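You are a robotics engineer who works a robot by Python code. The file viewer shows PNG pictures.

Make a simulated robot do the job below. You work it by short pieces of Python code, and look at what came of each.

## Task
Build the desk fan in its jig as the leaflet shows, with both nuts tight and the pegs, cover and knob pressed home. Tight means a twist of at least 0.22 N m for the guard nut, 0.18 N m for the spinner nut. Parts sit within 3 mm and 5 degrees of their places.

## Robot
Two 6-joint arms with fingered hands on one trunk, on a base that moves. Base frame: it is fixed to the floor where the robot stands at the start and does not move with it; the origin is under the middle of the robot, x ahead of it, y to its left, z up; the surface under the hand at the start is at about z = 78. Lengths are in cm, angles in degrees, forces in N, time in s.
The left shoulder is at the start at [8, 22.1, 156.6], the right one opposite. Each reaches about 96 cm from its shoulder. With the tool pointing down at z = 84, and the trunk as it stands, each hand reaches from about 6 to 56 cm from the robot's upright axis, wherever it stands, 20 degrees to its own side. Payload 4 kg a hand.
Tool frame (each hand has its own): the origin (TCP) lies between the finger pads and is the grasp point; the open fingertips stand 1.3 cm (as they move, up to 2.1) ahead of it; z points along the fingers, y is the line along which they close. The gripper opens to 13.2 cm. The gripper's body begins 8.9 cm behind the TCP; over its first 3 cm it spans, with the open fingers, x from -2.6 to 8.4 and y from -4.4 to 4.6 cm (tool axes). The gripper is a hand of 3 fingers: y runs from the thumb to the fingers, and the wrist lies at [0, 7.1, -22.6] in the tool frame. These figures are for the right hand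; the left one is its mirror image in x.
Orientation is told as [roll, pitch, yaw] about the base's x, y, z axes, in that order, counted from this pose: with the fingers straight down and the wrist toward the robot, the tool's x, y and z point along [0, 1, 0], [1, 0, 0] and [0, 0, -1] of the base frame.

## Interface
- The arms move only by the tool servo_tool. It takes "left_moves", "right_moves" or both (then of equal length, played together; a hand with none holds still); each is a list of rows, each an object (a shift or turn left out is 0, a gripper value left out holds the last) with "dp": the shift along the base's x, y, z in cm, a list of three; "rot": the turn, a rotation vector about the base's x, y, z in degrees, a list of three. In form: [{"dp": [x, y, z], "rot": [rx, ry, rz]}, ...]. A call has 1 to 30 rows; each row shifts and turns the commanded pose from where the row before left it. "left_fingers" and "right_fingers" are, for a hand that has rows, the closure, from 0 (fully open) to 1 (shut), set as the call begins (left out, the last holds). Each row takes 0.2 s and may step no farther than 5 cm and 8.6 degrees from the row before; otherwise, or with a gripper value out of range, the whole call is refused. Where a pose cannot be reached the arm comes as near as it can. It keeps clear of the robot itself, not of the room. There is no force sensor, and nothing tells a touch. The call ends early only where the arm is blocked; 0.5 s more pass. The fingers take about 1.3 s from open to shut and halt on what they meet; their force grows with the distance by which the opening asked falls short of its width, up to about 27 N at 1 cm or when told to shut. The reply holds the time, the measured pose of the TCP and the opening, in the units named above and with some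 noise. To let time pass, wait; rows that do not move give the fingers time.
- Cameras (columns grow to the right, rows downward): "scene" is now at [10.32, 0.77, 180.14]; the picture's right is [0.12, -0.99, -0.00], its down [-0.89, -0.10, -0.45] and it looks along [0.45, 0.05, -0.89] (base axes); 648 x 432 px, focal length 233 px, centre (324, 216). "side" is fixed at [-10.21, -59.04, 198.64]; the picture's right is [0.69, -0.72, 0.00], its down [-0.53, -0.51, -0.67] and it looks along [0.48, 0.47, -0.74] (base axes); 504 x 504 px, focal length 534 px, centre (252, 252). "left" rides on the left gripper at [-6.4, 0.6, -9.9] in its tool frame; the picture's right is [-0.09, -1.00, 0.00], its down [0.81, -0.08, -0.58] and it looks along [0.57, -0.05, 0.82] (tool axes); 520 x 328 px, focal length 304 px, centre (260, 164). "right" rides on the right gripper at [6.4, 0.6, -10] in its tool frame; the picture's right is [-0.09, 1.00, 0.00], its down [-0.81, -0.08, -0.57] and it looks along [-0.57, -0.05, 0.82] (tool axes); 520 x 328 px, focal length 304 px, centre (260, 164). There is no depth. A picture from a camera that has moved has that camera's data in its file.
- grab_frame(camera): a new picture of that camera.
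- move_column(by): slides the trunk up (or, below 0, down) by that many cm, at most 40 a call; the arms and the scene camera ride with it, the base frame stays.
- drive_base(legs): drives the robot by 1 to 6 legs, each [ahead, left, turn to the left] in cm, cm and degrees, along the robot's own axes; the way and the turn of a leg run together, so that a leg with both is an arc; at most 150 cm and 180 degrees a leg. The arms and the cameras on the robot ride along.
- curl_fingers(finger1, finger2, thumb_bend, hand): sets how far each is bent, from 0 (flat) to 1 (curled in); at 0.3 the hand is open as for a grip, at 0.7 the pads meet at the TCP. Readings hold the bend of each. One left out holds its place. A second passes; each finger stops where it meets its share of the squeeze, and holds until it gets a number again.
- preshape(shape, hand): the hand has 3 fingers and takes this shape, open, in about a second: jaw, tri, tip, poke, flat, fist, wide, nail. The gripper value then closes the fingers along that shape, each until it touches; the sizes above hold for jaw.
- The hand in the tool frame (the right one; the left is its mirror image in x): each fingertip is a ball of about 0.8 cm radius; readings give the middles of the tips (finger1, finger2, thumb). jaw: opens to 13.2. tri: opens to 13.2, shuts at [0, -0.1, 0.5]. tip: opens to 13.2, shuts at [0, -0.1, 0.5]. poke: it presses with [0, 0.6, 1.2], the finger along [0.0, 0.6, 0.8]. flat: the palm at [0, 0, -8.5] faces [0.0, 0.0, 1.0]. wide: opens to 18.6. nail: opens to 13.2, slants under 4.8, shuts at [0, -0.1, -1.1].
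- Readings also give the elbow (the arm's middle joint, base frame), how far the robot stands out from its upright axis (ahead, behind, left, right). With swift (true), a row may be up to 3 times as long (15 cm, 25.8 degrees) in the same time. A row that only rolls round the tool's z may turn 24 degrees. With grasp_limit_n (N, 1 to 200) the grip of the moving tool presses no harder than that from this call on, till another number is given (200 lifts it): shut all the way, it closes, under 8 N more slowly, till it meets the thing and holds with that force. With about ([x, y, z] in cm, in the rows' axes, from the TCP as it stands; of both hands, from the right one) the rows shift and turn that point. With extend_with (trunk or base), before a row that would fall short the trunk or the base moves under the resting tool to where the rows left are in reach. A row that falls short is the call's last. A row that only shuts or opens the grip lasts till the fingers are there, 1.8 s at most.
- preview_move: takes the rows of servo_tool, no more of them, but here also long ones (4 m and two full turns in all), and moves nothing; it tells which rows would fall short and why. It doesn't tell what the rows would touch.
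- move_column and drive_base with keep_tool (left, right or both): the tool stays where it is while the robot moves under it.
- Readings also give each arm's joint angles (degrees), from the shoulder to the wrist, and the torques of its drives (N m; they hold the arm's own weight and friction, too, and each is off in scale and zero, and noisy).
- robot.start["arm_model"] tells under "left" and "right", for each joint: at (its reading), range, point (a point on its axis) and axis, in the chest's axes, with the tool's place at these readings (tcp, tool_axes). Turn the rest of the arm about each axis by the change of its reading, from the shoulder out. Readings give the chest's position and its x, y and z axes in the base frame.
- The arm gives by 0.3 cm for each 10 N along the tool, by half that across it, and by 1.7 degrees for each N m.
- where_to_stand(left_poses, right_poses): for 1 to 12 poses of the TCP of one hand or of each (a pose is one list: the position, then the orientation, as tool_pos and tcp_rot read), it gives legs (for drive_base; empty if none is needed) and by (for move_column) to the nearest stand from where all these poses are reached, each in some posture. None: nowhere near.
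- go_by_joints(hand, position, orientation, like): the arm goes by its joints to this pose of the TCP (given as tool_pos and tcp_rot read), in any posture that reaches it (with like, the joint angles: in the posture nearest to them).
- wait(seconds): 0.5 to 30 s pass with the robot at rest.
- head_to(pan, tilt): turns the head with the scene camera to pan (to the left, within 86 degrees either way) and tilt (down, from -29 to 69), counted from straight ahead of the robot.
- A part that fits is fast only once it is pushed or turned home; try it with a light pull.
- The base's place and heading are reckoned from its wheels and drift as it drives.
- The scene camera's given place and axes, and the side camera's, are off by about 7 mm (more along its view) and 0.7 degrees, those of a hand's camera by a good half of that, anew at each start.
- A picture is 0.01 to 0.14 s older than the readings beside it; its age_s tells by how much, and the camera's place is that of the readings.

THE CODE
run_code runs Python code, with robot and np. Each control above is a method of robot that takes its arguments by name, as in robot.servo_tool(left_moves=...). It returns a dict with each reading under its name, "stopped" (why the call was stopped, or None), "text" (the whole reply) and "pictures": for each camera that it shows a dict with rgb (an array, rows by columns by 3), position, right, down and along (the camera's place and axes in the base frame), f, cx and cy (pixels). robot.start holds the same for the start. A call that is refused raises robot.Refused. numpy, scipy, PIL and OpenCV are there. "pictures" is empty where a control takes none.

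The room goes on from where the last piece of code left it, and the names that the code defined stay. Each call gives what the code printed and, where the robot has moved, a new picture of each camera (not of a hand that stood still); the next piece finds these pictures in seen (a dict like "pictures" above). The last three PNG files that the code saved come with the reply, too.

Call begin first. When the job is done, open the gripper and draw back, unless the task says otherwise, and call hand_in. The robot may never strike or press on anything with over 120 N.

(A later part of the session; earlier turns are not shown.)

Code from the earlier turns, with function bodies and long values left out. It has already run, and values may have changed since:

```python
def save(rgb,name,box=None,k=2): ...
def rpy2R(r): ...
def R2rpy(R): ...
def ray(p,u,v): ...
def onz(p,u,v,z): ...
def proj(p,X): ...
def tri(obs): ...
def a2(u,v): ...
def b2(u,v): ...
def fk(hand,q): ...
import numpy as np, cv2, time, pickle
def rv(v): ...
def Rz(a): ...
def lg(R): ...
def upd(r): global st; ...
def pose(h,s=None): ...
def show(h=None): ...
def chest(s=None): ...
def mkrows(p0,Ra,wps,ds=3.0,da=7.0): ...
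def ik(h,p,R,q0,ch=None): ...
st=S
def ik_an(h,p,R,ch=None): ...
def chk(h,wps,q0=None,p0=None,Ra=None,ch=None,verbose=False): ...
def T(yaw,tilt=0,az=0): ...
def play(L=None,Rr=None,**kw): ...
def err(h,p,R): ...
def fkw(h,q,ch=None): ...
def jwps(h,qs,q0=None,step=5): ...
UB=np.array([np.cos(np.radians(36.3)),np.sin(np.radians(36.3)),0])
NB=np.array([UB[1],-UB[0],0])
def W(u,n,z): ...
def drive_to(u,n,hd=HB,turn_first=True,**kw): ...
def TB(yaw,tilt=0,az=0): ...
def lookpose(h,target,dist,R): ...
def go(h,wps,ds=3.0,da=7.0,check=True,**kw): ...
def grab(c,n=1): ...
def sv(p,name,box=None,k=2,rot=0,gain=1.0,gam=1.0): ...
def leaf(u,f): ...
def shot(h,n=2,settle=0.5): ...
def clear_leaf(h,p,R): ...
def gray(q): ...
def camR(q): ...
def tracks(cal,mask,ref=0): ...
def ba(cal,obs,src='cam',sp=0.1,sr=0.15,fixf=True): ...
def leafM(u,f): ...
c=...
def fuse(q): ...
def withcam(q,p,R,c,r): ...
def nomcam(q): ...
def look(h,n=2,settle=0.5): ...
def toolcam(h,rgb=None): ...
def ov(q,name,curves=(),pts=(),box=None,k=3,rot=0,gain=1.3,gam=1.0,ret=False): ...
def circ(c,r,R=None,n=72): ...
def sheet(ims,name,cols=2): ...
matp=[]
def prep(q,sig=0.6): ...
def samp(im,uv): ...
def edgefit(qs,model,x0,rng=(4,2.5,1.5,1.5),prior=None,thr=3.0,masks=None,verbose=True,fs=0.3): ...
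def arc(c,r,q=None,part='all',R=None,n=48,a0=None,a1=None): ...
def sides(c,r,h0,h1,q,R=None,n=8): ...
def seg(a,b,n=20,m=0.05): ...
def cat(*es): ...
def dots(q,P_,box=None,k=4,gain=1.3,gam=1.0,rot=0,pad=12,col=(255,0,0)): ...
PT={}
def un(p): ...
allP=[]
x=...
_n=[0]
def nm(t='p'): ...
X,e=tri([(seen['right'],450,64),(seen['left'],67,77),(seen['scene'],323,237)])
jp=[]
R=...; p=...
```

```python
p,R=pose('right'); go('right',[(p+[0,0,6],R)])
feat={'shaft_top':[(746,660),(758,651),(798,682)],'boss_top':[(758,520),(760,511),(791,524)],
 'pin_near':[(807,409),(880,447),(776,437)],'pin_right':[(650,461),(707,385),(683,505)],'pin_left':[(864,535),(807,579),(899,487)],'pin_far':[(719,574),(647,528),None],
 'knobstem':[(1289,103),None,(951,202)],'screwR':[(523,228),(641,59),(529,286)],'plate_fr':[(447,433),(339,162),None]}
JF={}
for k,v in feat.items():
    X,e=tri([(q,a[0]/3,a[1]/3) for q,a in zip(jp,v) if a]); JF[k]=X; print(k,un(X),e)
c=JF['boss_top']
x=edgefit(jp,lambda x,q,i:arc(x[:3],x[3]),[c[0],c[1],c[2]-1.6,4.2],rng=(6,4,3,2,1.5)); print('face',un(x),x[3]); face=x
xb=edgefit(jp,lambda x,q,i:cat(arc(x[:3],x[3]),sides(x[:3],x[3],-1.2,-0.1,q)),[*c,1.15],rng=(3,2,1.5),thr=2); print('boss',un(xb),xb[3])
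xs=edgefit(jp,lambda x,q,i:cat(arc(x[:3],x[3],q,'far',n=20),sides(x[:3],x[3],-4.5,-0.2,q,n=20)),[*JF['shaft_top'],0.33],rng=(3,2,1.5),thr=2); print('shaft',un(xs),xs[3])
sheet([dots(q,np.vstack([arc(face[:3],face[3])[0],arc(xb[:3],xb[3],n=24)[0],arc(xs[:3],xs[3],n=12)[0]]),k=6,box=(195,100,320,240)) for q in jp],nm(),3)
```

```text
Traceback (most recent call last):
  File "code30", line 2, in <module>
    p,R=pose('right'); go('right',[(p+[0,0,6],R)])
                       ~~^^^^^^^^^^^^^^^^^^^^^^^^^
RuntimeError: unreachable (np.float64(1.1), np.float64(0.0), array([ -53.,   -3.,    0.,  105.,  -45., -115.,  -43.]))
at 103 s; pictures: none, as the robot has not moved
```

```python
p,R=pose('right'); go('right',[(p+[0,0,3],TB(100,25)),(W(104,30,105),TB(120,20))])
feat={'shaft_top':[(746,660),(758,651),(798,682)],'boss_top':[(758,520),(760,511),(791,524)],
 'pin_near':[(807,409),(880,447),(776,437)],'pin_right':[(650,461),(707,385),(683,505)],'pin_left':[(864,535),(807,579),(899,487)],'pin_far':[(719,574),(647,528),None],
 'knobstem':[(1289,103),None,(951,202)],'screwR':[(523,228),(641,59),(529,286)],'plate_fr':[(447,433),(339,162),None]}
JF={}
for k,v in feat.items():
    X,e=tri([(q,a[0]/3,a[1]/3) for q,a in zip(jp,v) if a]); JF[k]=X; print(k,un(X),e)
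c=JF['boss_top']
x=edgefit(jp,lambda x,q,i:arc(x[:3],x[3]),[c[0],c[1],c[2]-1.6,4.2],rng=(6,4,3,2,1.5)); print('face',un(x),x[3]); face=x
xb=edgefit(jp,lambda x,q,i:cat(arc(x[:3],x[3]),sides(x[:3],x[3],-1.2,-0.1,q)),[*c,1.15],rng=(3,2,1.5),thr=2); print('boss',un(xb),xb[3])
xs=edgefit(jp,lambda x,q,i:cat(arc(x[:3],x[3],q,'far',n=20),sides(x[:3],x[3],-4.5,-0.2,q,n=20)),[*JF['shaft_top'],0.33],rng=(3,2,1.5),thr=2); print('shaft',un(xs),xs[3])
sheet([dots(q,np.vstack([arc(face[:3],face[3])[0],arc(xb[:3],xb[3],n=24)[0],arc(xs[:3],xs[3],n=12)[0]]),k=5,box=(195,100,320,240)) for q in jp],nm(),3)
```

```text
shaft_top [109.6   44.36  94.93] [[-0.4, -0.4], [0.0, -0.5], [0.7, 0.5]]
boss_top [109.63  44.37  89.91] [[-0.4, -0.2], [0.2, -0.5], [0.7, 0.4]]
pin_near [109.52  41.01  88.92] [[-0.5, -0.2], [0.2, -0.6], [0.9, 0.4]]
pin_right [106.28  44.46  88.93] [[-0.7, -0.8], [0.1, -0.2], [1.0, 0.5]]
pin_left [113.02  44.31  88.95] [[-0.0, -0.3], [-0.1, -0.6], [0.6, 0.6]]
pin_far [109.77  47.79  88.93] [[-0.0, -0.1], [-0.0, 0.1]]
knobstem [113.04  29.43  92.71] [[-0.6, -0.9], [1.1, 0.7]]
screwR [100.21  44.62  78.9 ] [[0.3, -0.7], [-0.3, -0.6], [0.6, 0.7]]
plate_fr [99.53 54.95 78.83] [[-0.0, -0.0], [-0.0, 0.0]]
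n [48, 47, 36] mad 0.24 face [109.66  44.4   88.38] 4.3862316222551225
n [49, 56, 46] mad 0.32 boss [109.63  44.37  89.91] 1.313739030479205
n [47, 44, 28] mad 0.25 shaft [109.66  44.4   95.  ] 0.3636367935249697
at 104 s; pictures: scene, right, side, p004.png
```

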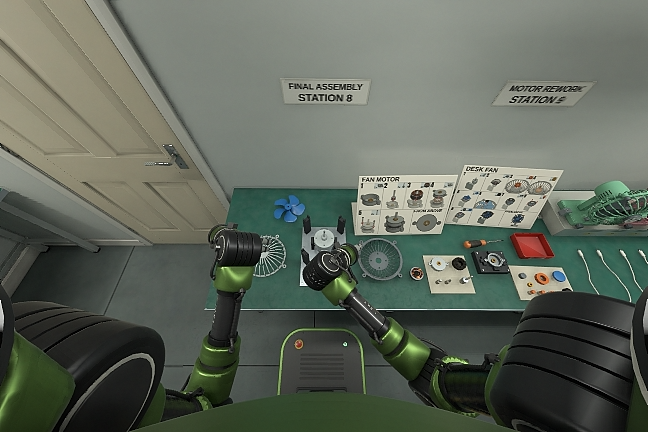

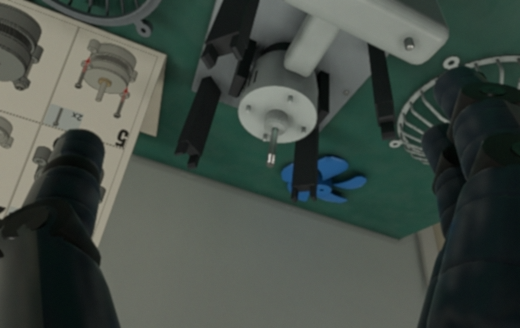

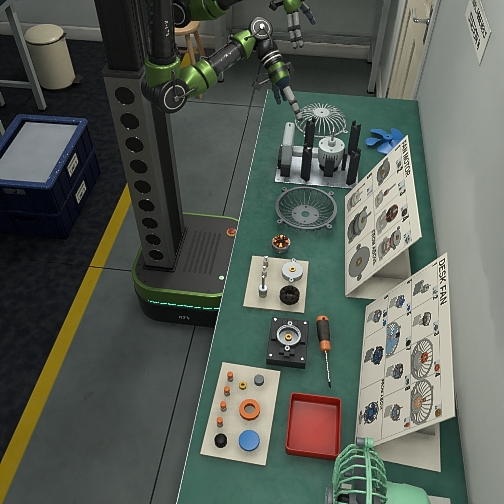

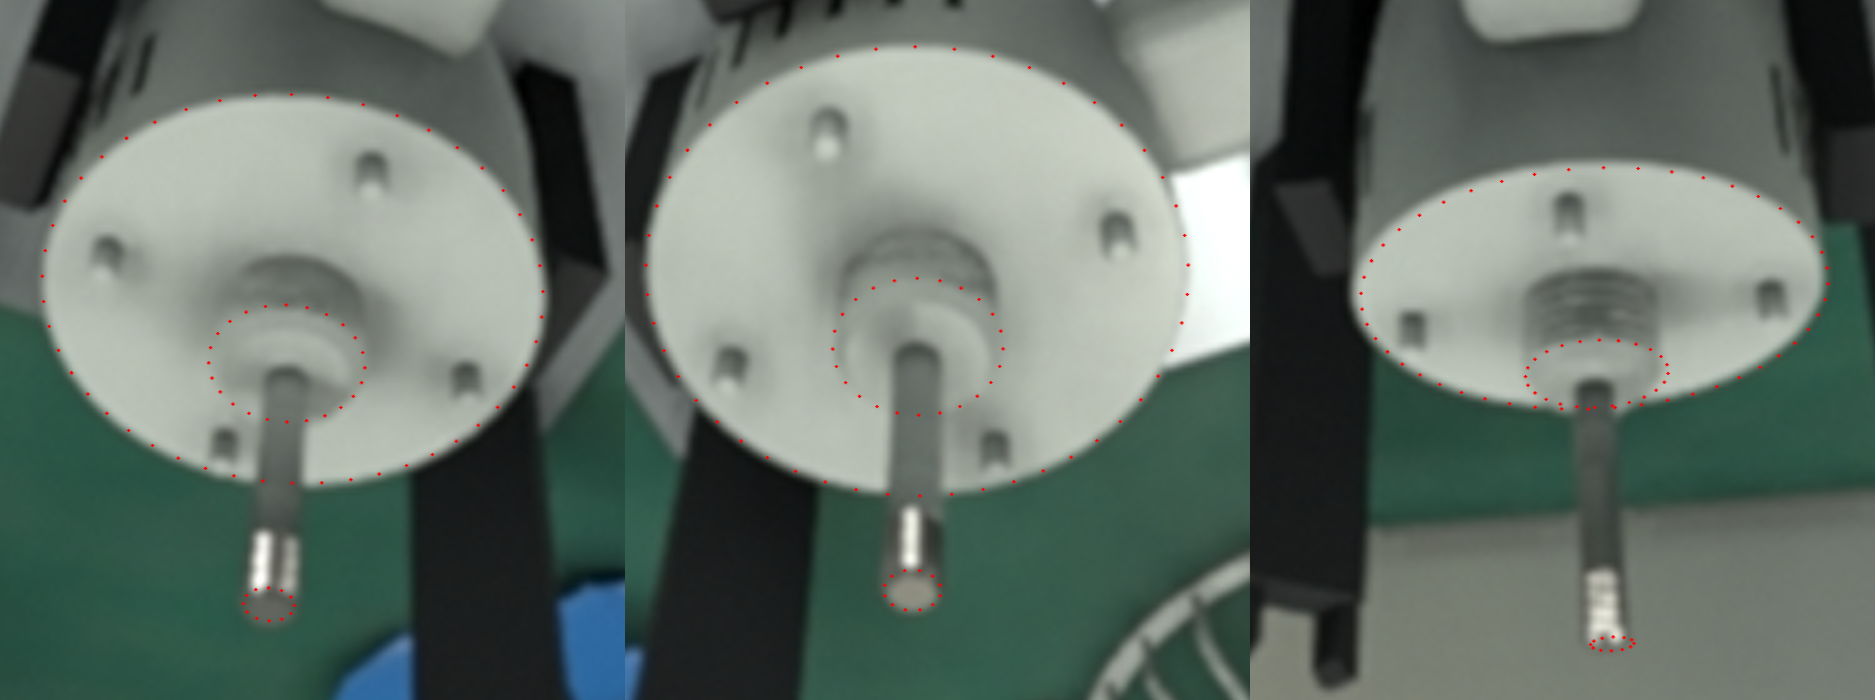

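```python
JC=np.array([*face[:2],0.]); ZF=face[2]
gp=[]
G0=W(84,38,80)
for yaw,tilt,az,d in [(95,0,0,27),(150,-10,0,25),(100,-22,0,26)]:
    R=TB(yaw,tilt,az); p=lookpose('right',G0,d,R); c=chk('right',[(p,R)]); print(un(p),c)
    if c[0]>0.05: continue
    if not gp: go('right',[(W(88,30,102),TB(105,5))])
    go('right',[(p,R)]); gp.append(look('right',3)); ov(gp[-1],nm(),k=3,rot=0,gain=1.5)
```

```text
[83.96 28.98 92.14] (np.float64(0.0), np.float64(14.4), array([ -6., -12.,   0., 100., -40., -90., -87.]))
[77.53 35.4  91.12] (np.float64(0.0), np.float64(15.0), array([  11.,   -4.,    0.,   92.,  -16.,  -60., -157.]))
[83.23 34.44 93.65] (np.float64(0.0), np.float64(13.9), array([  -3.,    8.,    0.,   79.,  -39., -101., -107.]))
at 113 s; pictures: scene, right, side, p005.png, p006.png, p007.png
```

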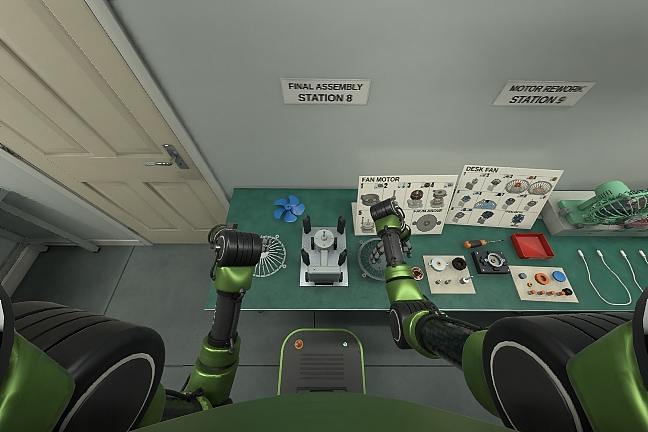

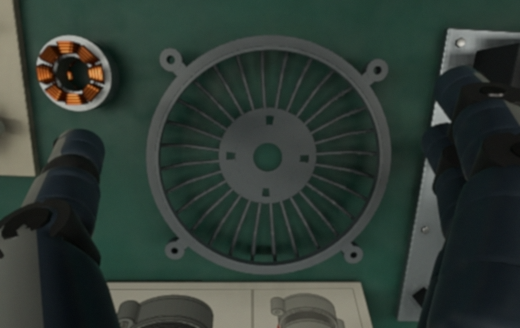

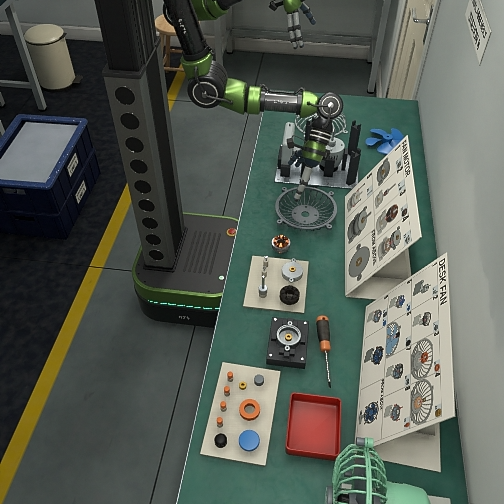

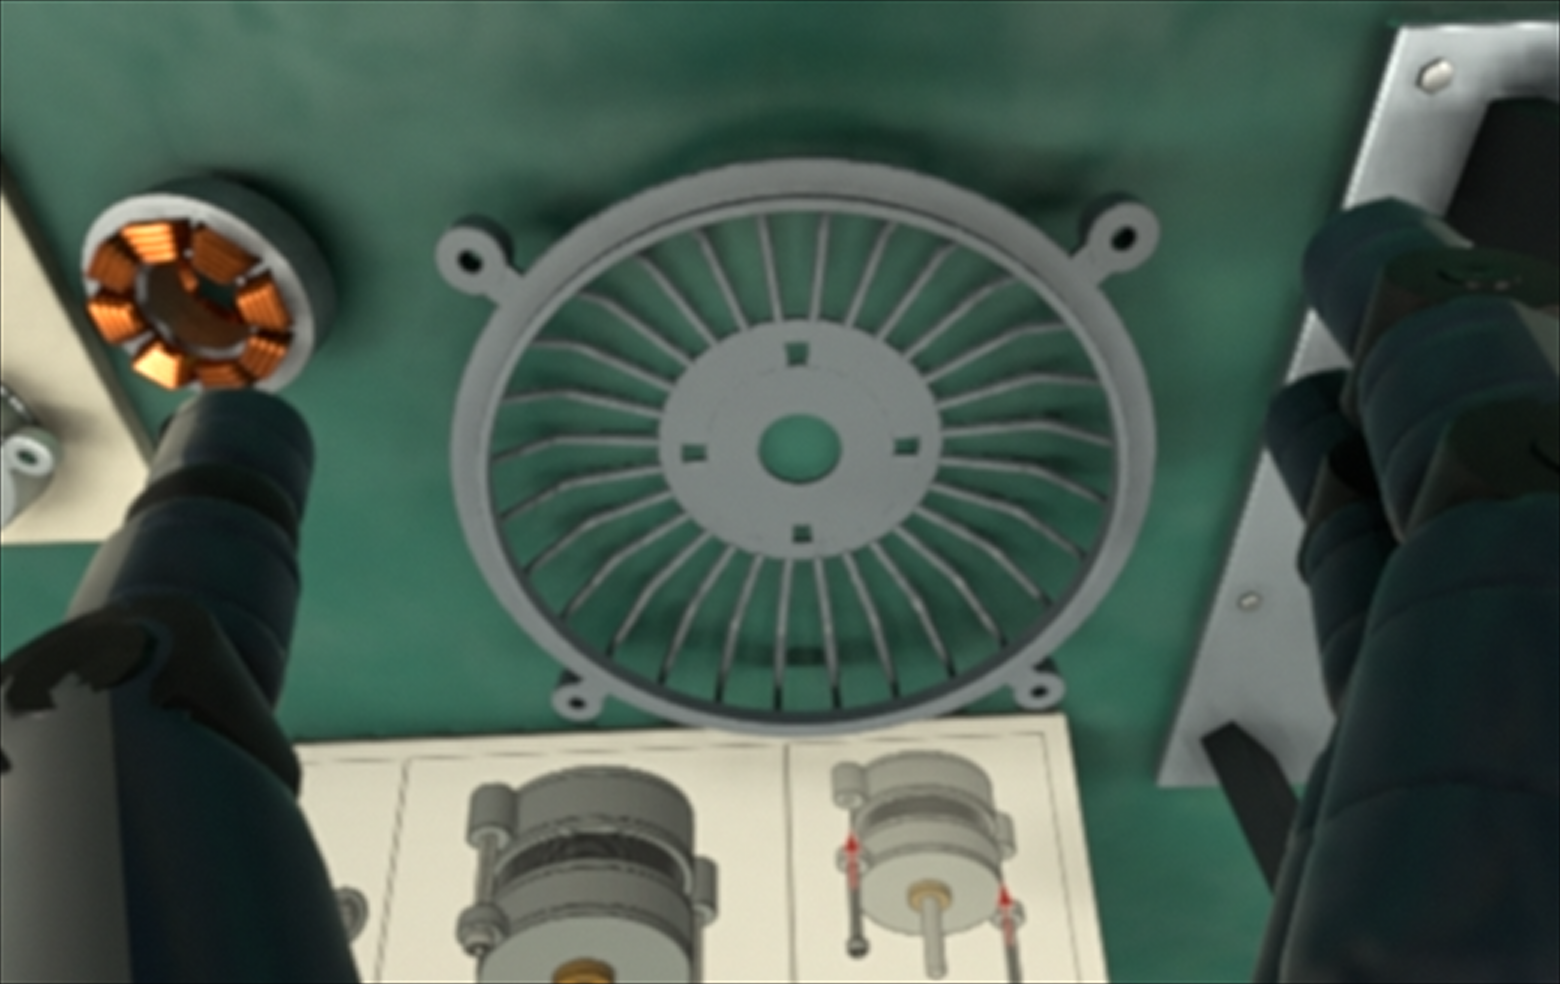

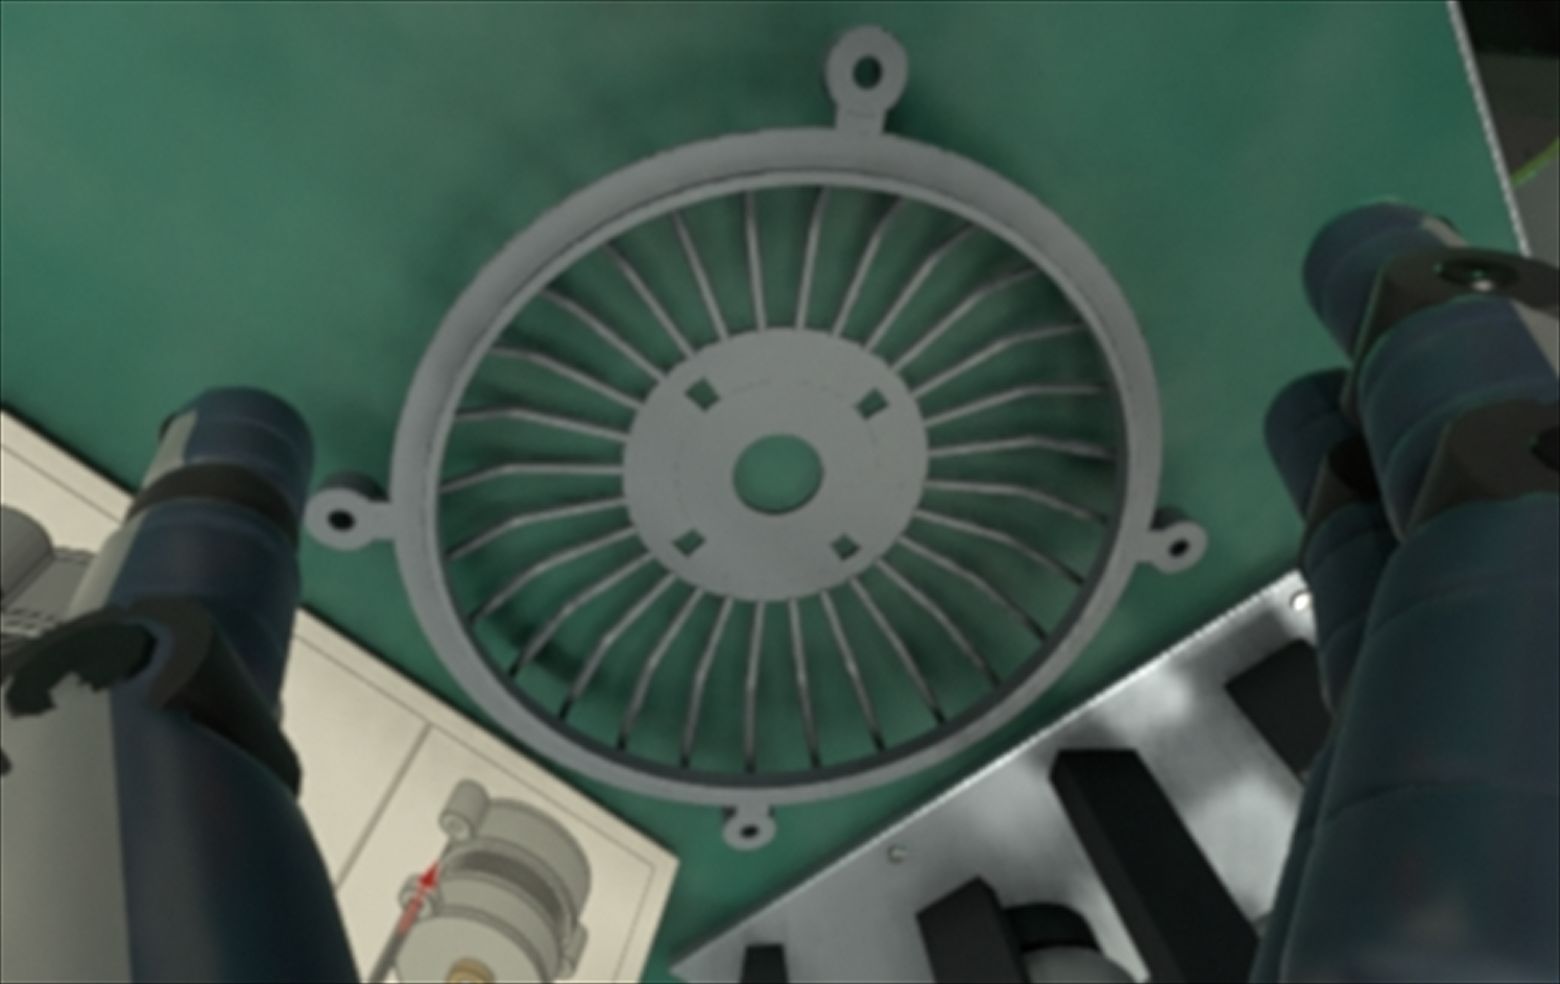

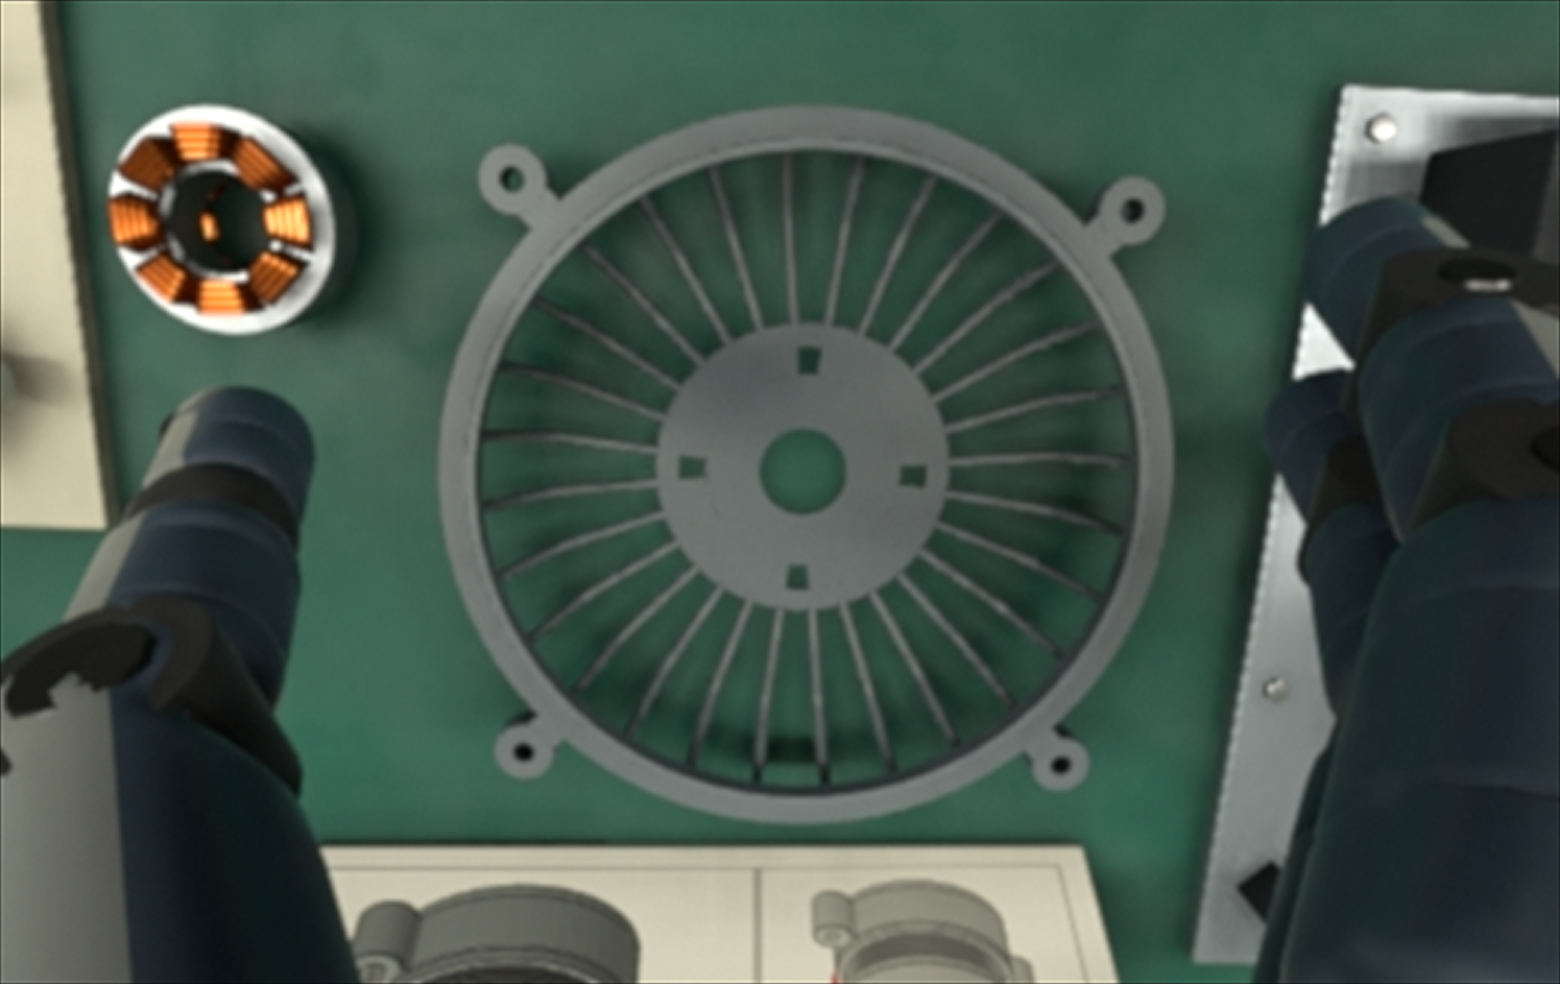

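```python
feat={'hub':[(800,449),(778,474),(803,471)],'lug_nr':[(470,261),(867,72),(511,179)],'lug_nl':[(1124,237),(1179,547),(1133,210)],'lug_fr':[(577,703),(341,519),(523,751)],'lug_fl':[(1039,691),(749,831),(1060,764)],
 's_n':[(797,353),(873,403),(809,359)],'s_r':[(693,453),(702,394),(692,467)],'s_l':[(906,446),(845,547),(913,475)],'s_f':[(802,533),(689,542),(797,577)],'stator':[(188,295),None,(210,218)]}
GF={}
for k,v in feat.items():
    X,e=tri([(q,a[0]/3,a[1]/3) for q,a in zip(gp,v) if a]); GF[k]=X; print(k,un(X),e)
c=GF['hub']; zl=np.mean([GF[k][2] for k in GF if k.startswith('lug')])
res={}
for n_,z,r_ in [('hole',c[2],1.3),('hubplate',c[2],4.4),('rimout',zl,9.3)]:
    x=edgefit(gp,lambda x,q,i:arc(x[:3],x[3],n=90),[c[0],c[1],z,r_],rng=(6,4,3,2,1.5)); print(n_,un(x),x[3]); res[n_]=x
x=edgefit(gp,lambda x,q,i:arc(x[:3],x[3],q,'near',n=90),[c[0],c[1],zl+.3,8.3],rng=(4,3,2,1.5),prior=[.05,.05,1,1]); print('lip in',un(x),x[3]); res['lipin']=x
for k in [k for k in GF if k.startswith('lug')]:
    x=edgefit(gp,lambda x,q,i:arc(x[:3],x[3]),[*GF[k],0.82],rng=(2,1.5)); d=un(x)-un(c); print(k,un(x),round(x[3],3),np.hypot(*d[:2]),np.degrees(np.arctan2(d[0],d[1])))
    x=edgefit(gp,lambda x,q,i:arc(x[:3],x[3]),[*GF[k],0.3],rng=(2,1.5)); print(' hole',un(x),round(x[3],3))
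sheet([dots(q,np.vstack([arc(x[:3],x[3],n=60)[0] for x in res.values()]),k=5,box=(120,20,410,290),gain=1.8) for q in gp[:1]],nm(),1)
sheet([ov(jp[2],'',box=(110,90,410,250),k=5,gain=2,gam=0.6,ret=True),ov(jp[0],'',box=(110,20,430,290),k=5,gain=2,gam=0.6,ret=True)],nm(),1)
```

```text
hub [84.56 38.59 78.4 ] [[-0.3, 0.0], [0.2, -0.2], [0.3, 0.2]]
lug_nr [76.6  31.04 81.72] [[0.0, 0.4], [0.1, -0.7], [0.4, 0.0]]
lug_nl [92.16 30.65 81.68] [[-0.5, 0.1], [0.1, -0.3], [0.6, 0.2]]
lug_fr [76.99 46.49 81.78] [[-0.2, -0.0], [0.4, -0.2], [0.1, 0.4]]
lug_fl [92.47 46.14 81.74] [[-0.5, -0.2], [0.3, -0.3], [0.5, 0.7]]
s_n [84.47 35.19 78.47] [[-0.3, 0.0], [0.0, -0.1], [0.3, 0.1]]
s_r [81.19 38.69 78.44] [[-0.1, 0.1], [0.3, -0.4], [0.1, 0.4]]
s_l [87.91 38.5  78.46] [[-0.2, 0.1], [0.2, -0.4], [0.3, 0.3]]
s_f [84.63 41.96 78.42] [[-0.2, 0.1], [0.2, -0.4], [0.4, 0.2]]
stator [68.4  32.46 80.11] [[-0.1, -0.0], [0.1, 0.0]]
n [90, 90, 90] mad 0.18 hole [84.57 38.61 78.48] 1.3218669137824022
n [90, 90, 90] mad 0.22 hubplate [84.56 38.6  78.46] 4.435925906772991
n [90, 90, 90] mad 0.21 rimout [84.55 38.6  82.06] 8.76816658004836
n [11, 6, 4] mad 0.23 lip in [84.57 38.61 81.39] 8.201400835406174
n [40, 40, 39] mad 0.19 lug_nr [76.63 31.06 81.7 ] 0.827 10.93615162114812 -133.53109822075868
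n [48, 48, 48] mad 0.14  hole [76.63 31.07 81.8 ] 0.284
n [39, 41, 43] mad 0.24 lug_nl [92.14 30.68 81.72] 0.833 10.958036615304918 136.24094142005458
n [48, 48, 48] mad 0.17  hole [92.17 30.68 81.71] 0.254
n [42, 40, 40] mad 0.16 lug_fr [77.01 46.48 81.8 ] 0.829 10.918250648639837 -43.71962920110143
n [48, 48, 48] mad 0.14  hole [77.01 46.49 81.8 ] 0.244
n [42, 43, 41] mad 0.26 lug_fl [92.51 46.18 81.72] 0.83 10.994258720140959 46.32748584743442
n [48, 48, 48] mad 0.24  hole [92.45 46.11 81.82] 0.242
at 113 s; pictures: p008.png
```

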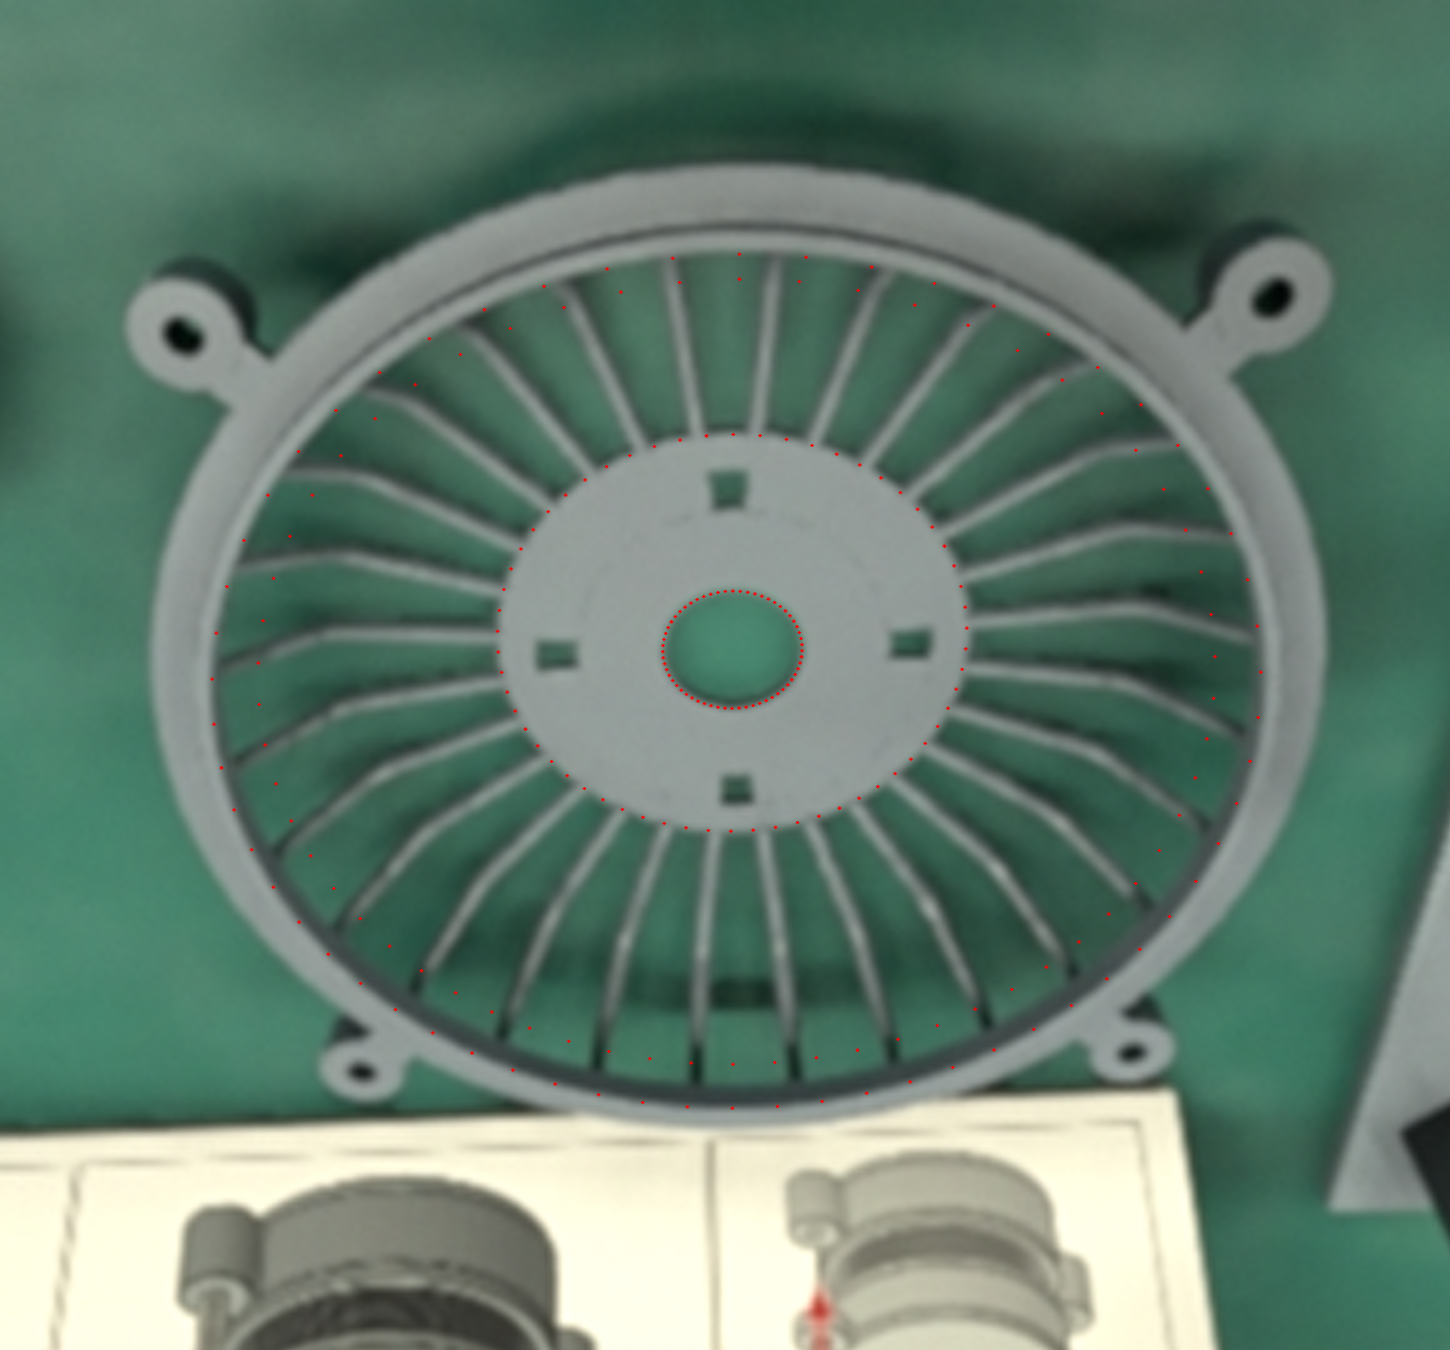

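```python
x=edgefit(gp,lambda x,q,i:arc(x[:3],x[3],n=90),[c[0],c[1],zl,9.8],rng=(4,3,2,1.5)); print('rimout',un(x),x[3]); res['rimout2']=x
sheet([ov(jp[2],'',box=(110,90,410,250),k=5,gain=2,gam=0.6,ret=True),ov(jp[0],'',box=(110,20,430,290),k=5,gain=2,gam=0.6,ret=True)],nm(),1)
time.sleep(0.5)
```

```text
n [85, 86, 86] mad 0.28 rimout [84.58 38.62 81.73] 9.858770576351235
at 113 s; pictures: none, as the robot has not moved
```

View /workdir/runs/start0/p010.png

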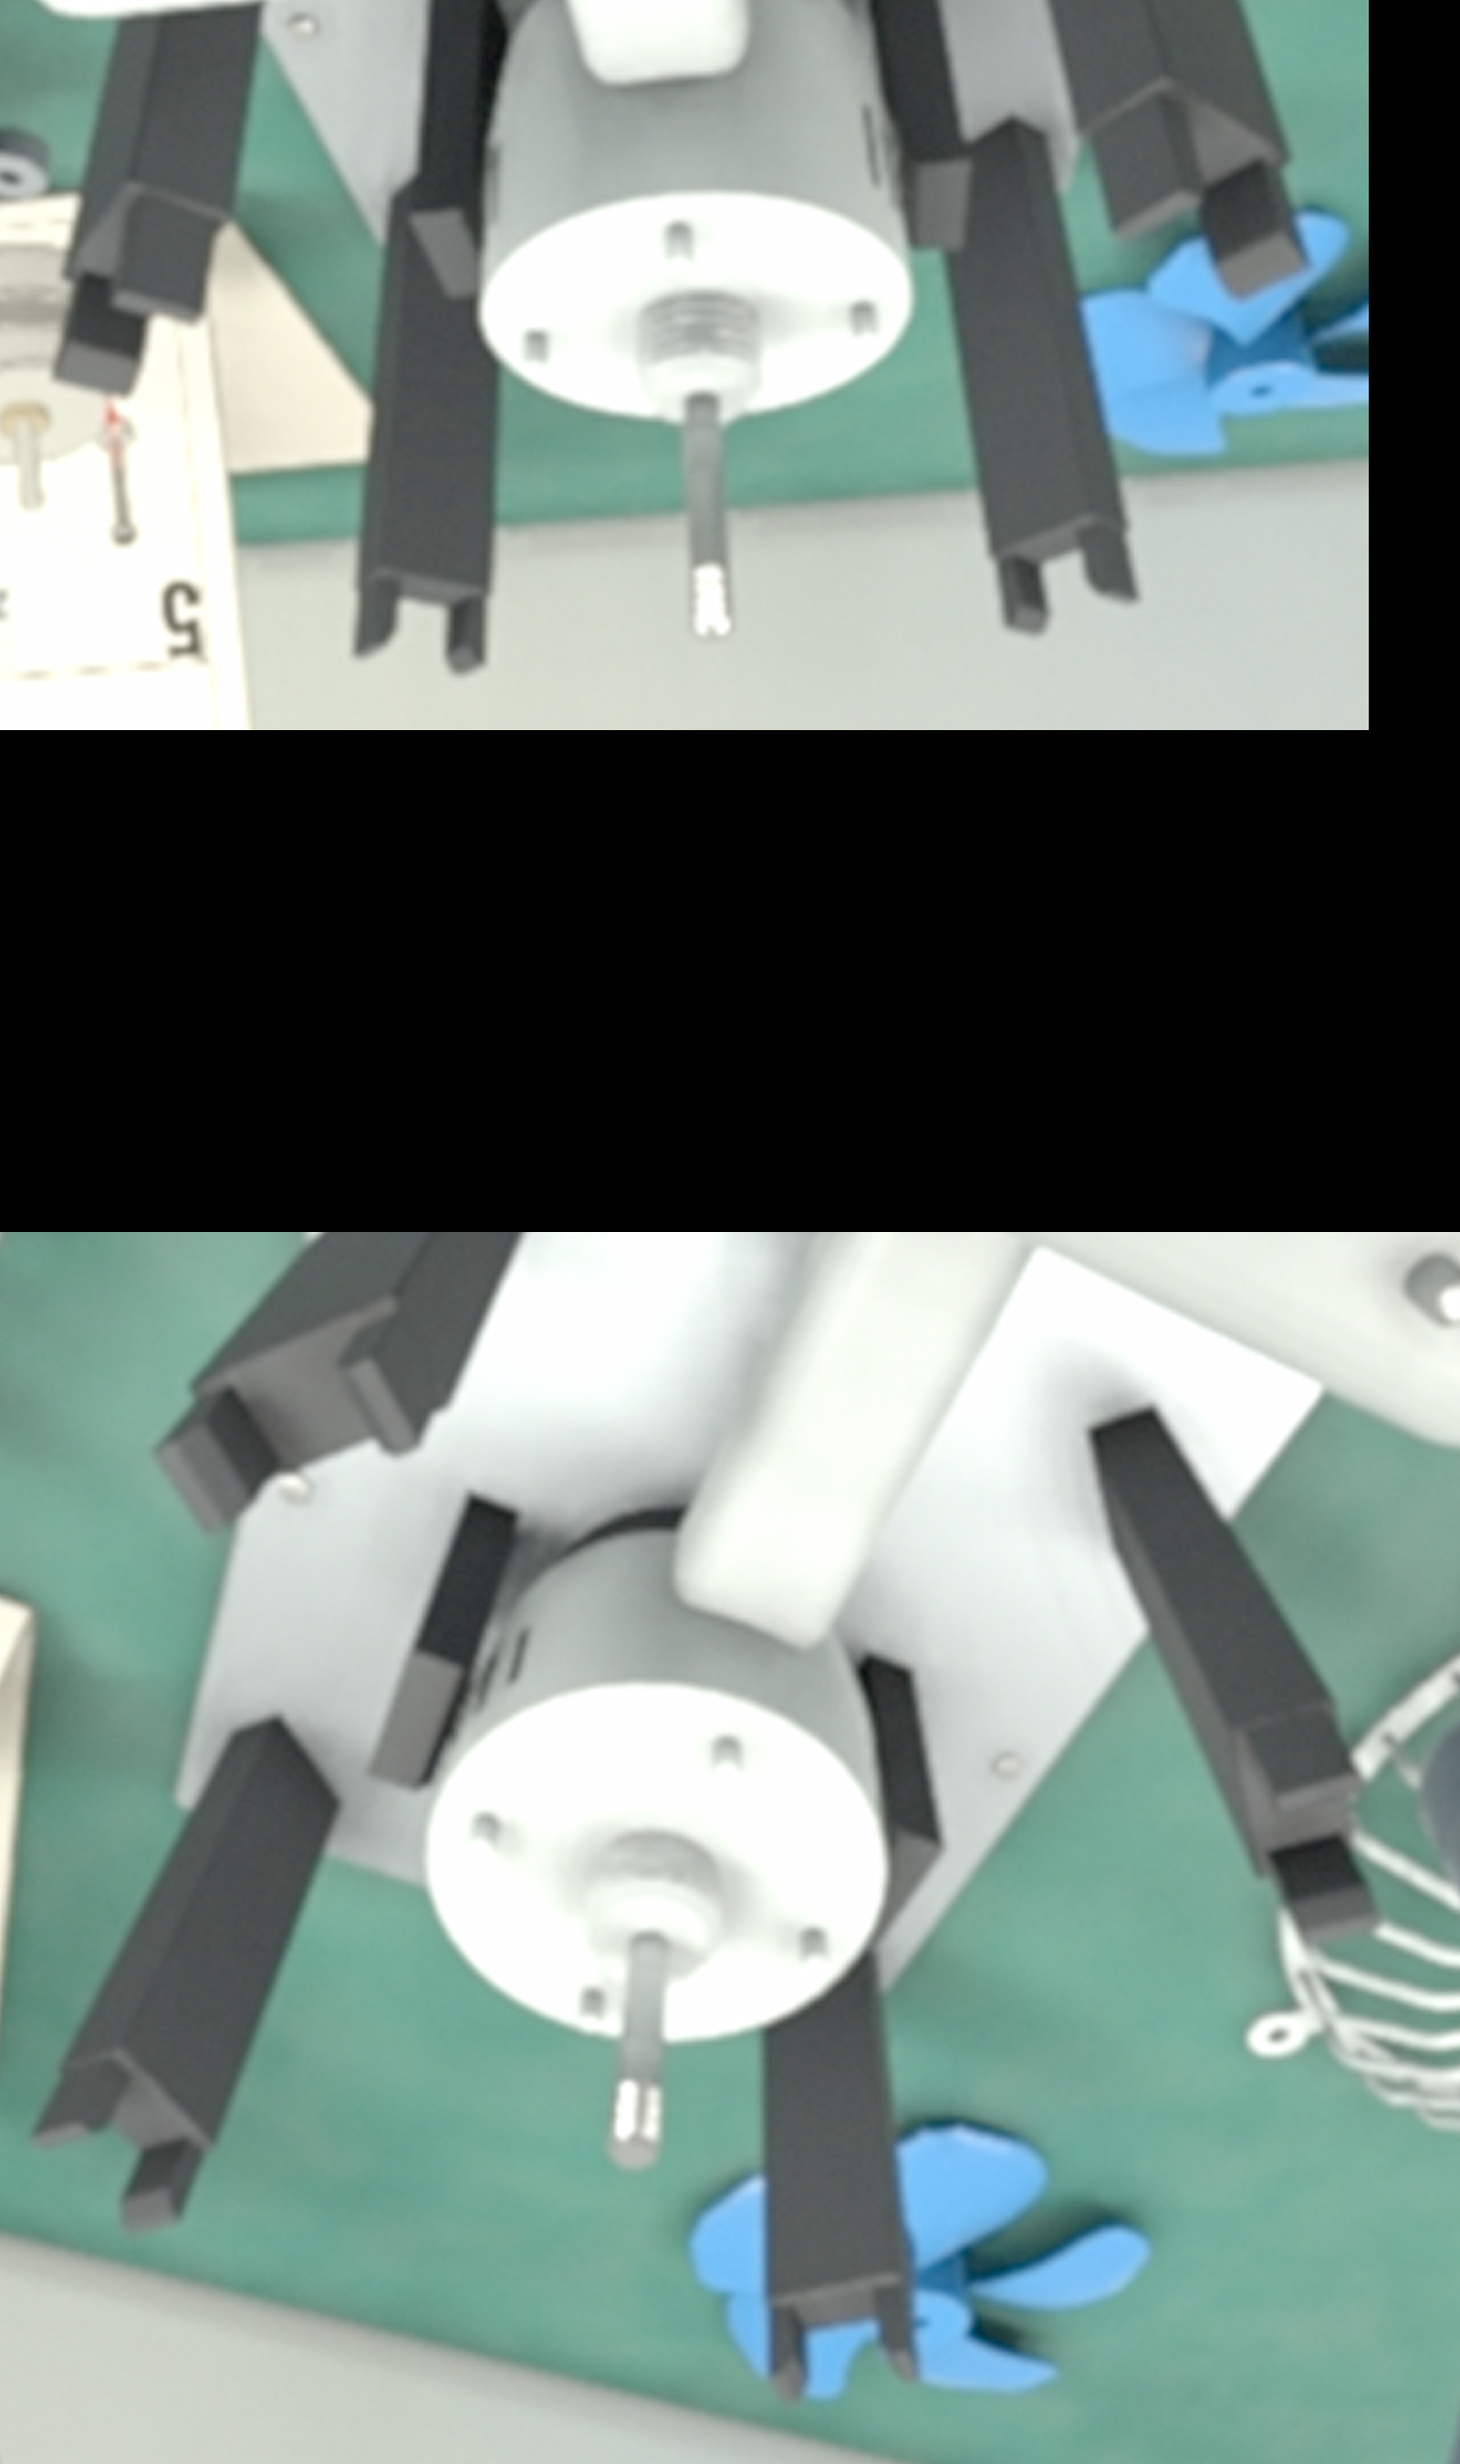

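```python
s=0.9275
def c2(x,y): return (110+x/s/5,90+y/s/5)
def c0_(x,y): return (110+x/s/5,20+(y/s-1350)/5)
for n_,a,b in [('post top corner',(135,187),(400,1325)),('prong tip',(55,385),(157,1476)),('far post corner',(497,602),(215,2180))]:
    X,e=tri([(jp[2],*c2(*a)),(jp[0],*c0_(*b))]); print(n_,un(X),un(X)-un(JC),e)
GC=res['hole'][:3].copy()
R=TB(100,35); p=W(82,20,87)
print(chk('right',[(W(83,22,93),TB(100,10)),(p,R)]))
go('right',[(W(83,22,93),TB(100,10)),(p,R)]); q=look('right',3); glow=q
ov(q,nm(),[circ([*GC[:2],81.73],9.86),circ([*GC[:2],81.33],9.86),circ([*GC[:2],82.06],8.77)],k=3.5,gain=1.8,gam=0.8)
for cl in (0.5,0.7,0.8,0.9):
    upd(robot.servo_tool(right_moves=[{'dp':[0,0,0]}],right_fingers=cl)); print(cl,st['right_opening'],st['right_fingertips'],st['right_bend'])
```

```text
post top corner [102.1   35.19  90.83] [-7.56 -9.21 90.83] [[1.5, 0.6], [-1.0, -1.6]]
prong tip [100.1   37.51  92.6 ] [-9.56 -6.89 92.6 ] [[1.0, 0.3], [-0.8, -1.1]]
far post corner [103.53  52.88  90.84] [-6.13  8.48 90.84] [[0.7, 0.4], [-0.6, -0.8]]
(np.float64(0.0), np.float64(16.7), array([-13., -38.,   0.,  98., -67., -54., -32.]))
0.5 6.4 [[1.15, 4.05, 0.45], [-1.13, 4.02, 0.49], [0.04, -4.03, 0.44]] [0.5, 0.5, 0.5]
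0.7 3.96 [[1.18, 2.67, 0.5], [-1.21, 2.77, 0.47], [0.01, -2.79, 0.47]] [0.59, 0.59, 0.58]
0.8 2.57 [[1.25, 2.13, 0.47], [-1.25, 2.07, 0.45], [-0.03, -2.1, 0.42]] [0.62, 0.62, 0.62]
0.9 1.15 [[1.32, 1.44, 0.41], [-1.14, 1.4, 0.48], [-0.06, -1.51, 0.39]] [0.66, 0.66, 0.66]
at 122 s; pictures: scene, right, side, p011.png
```

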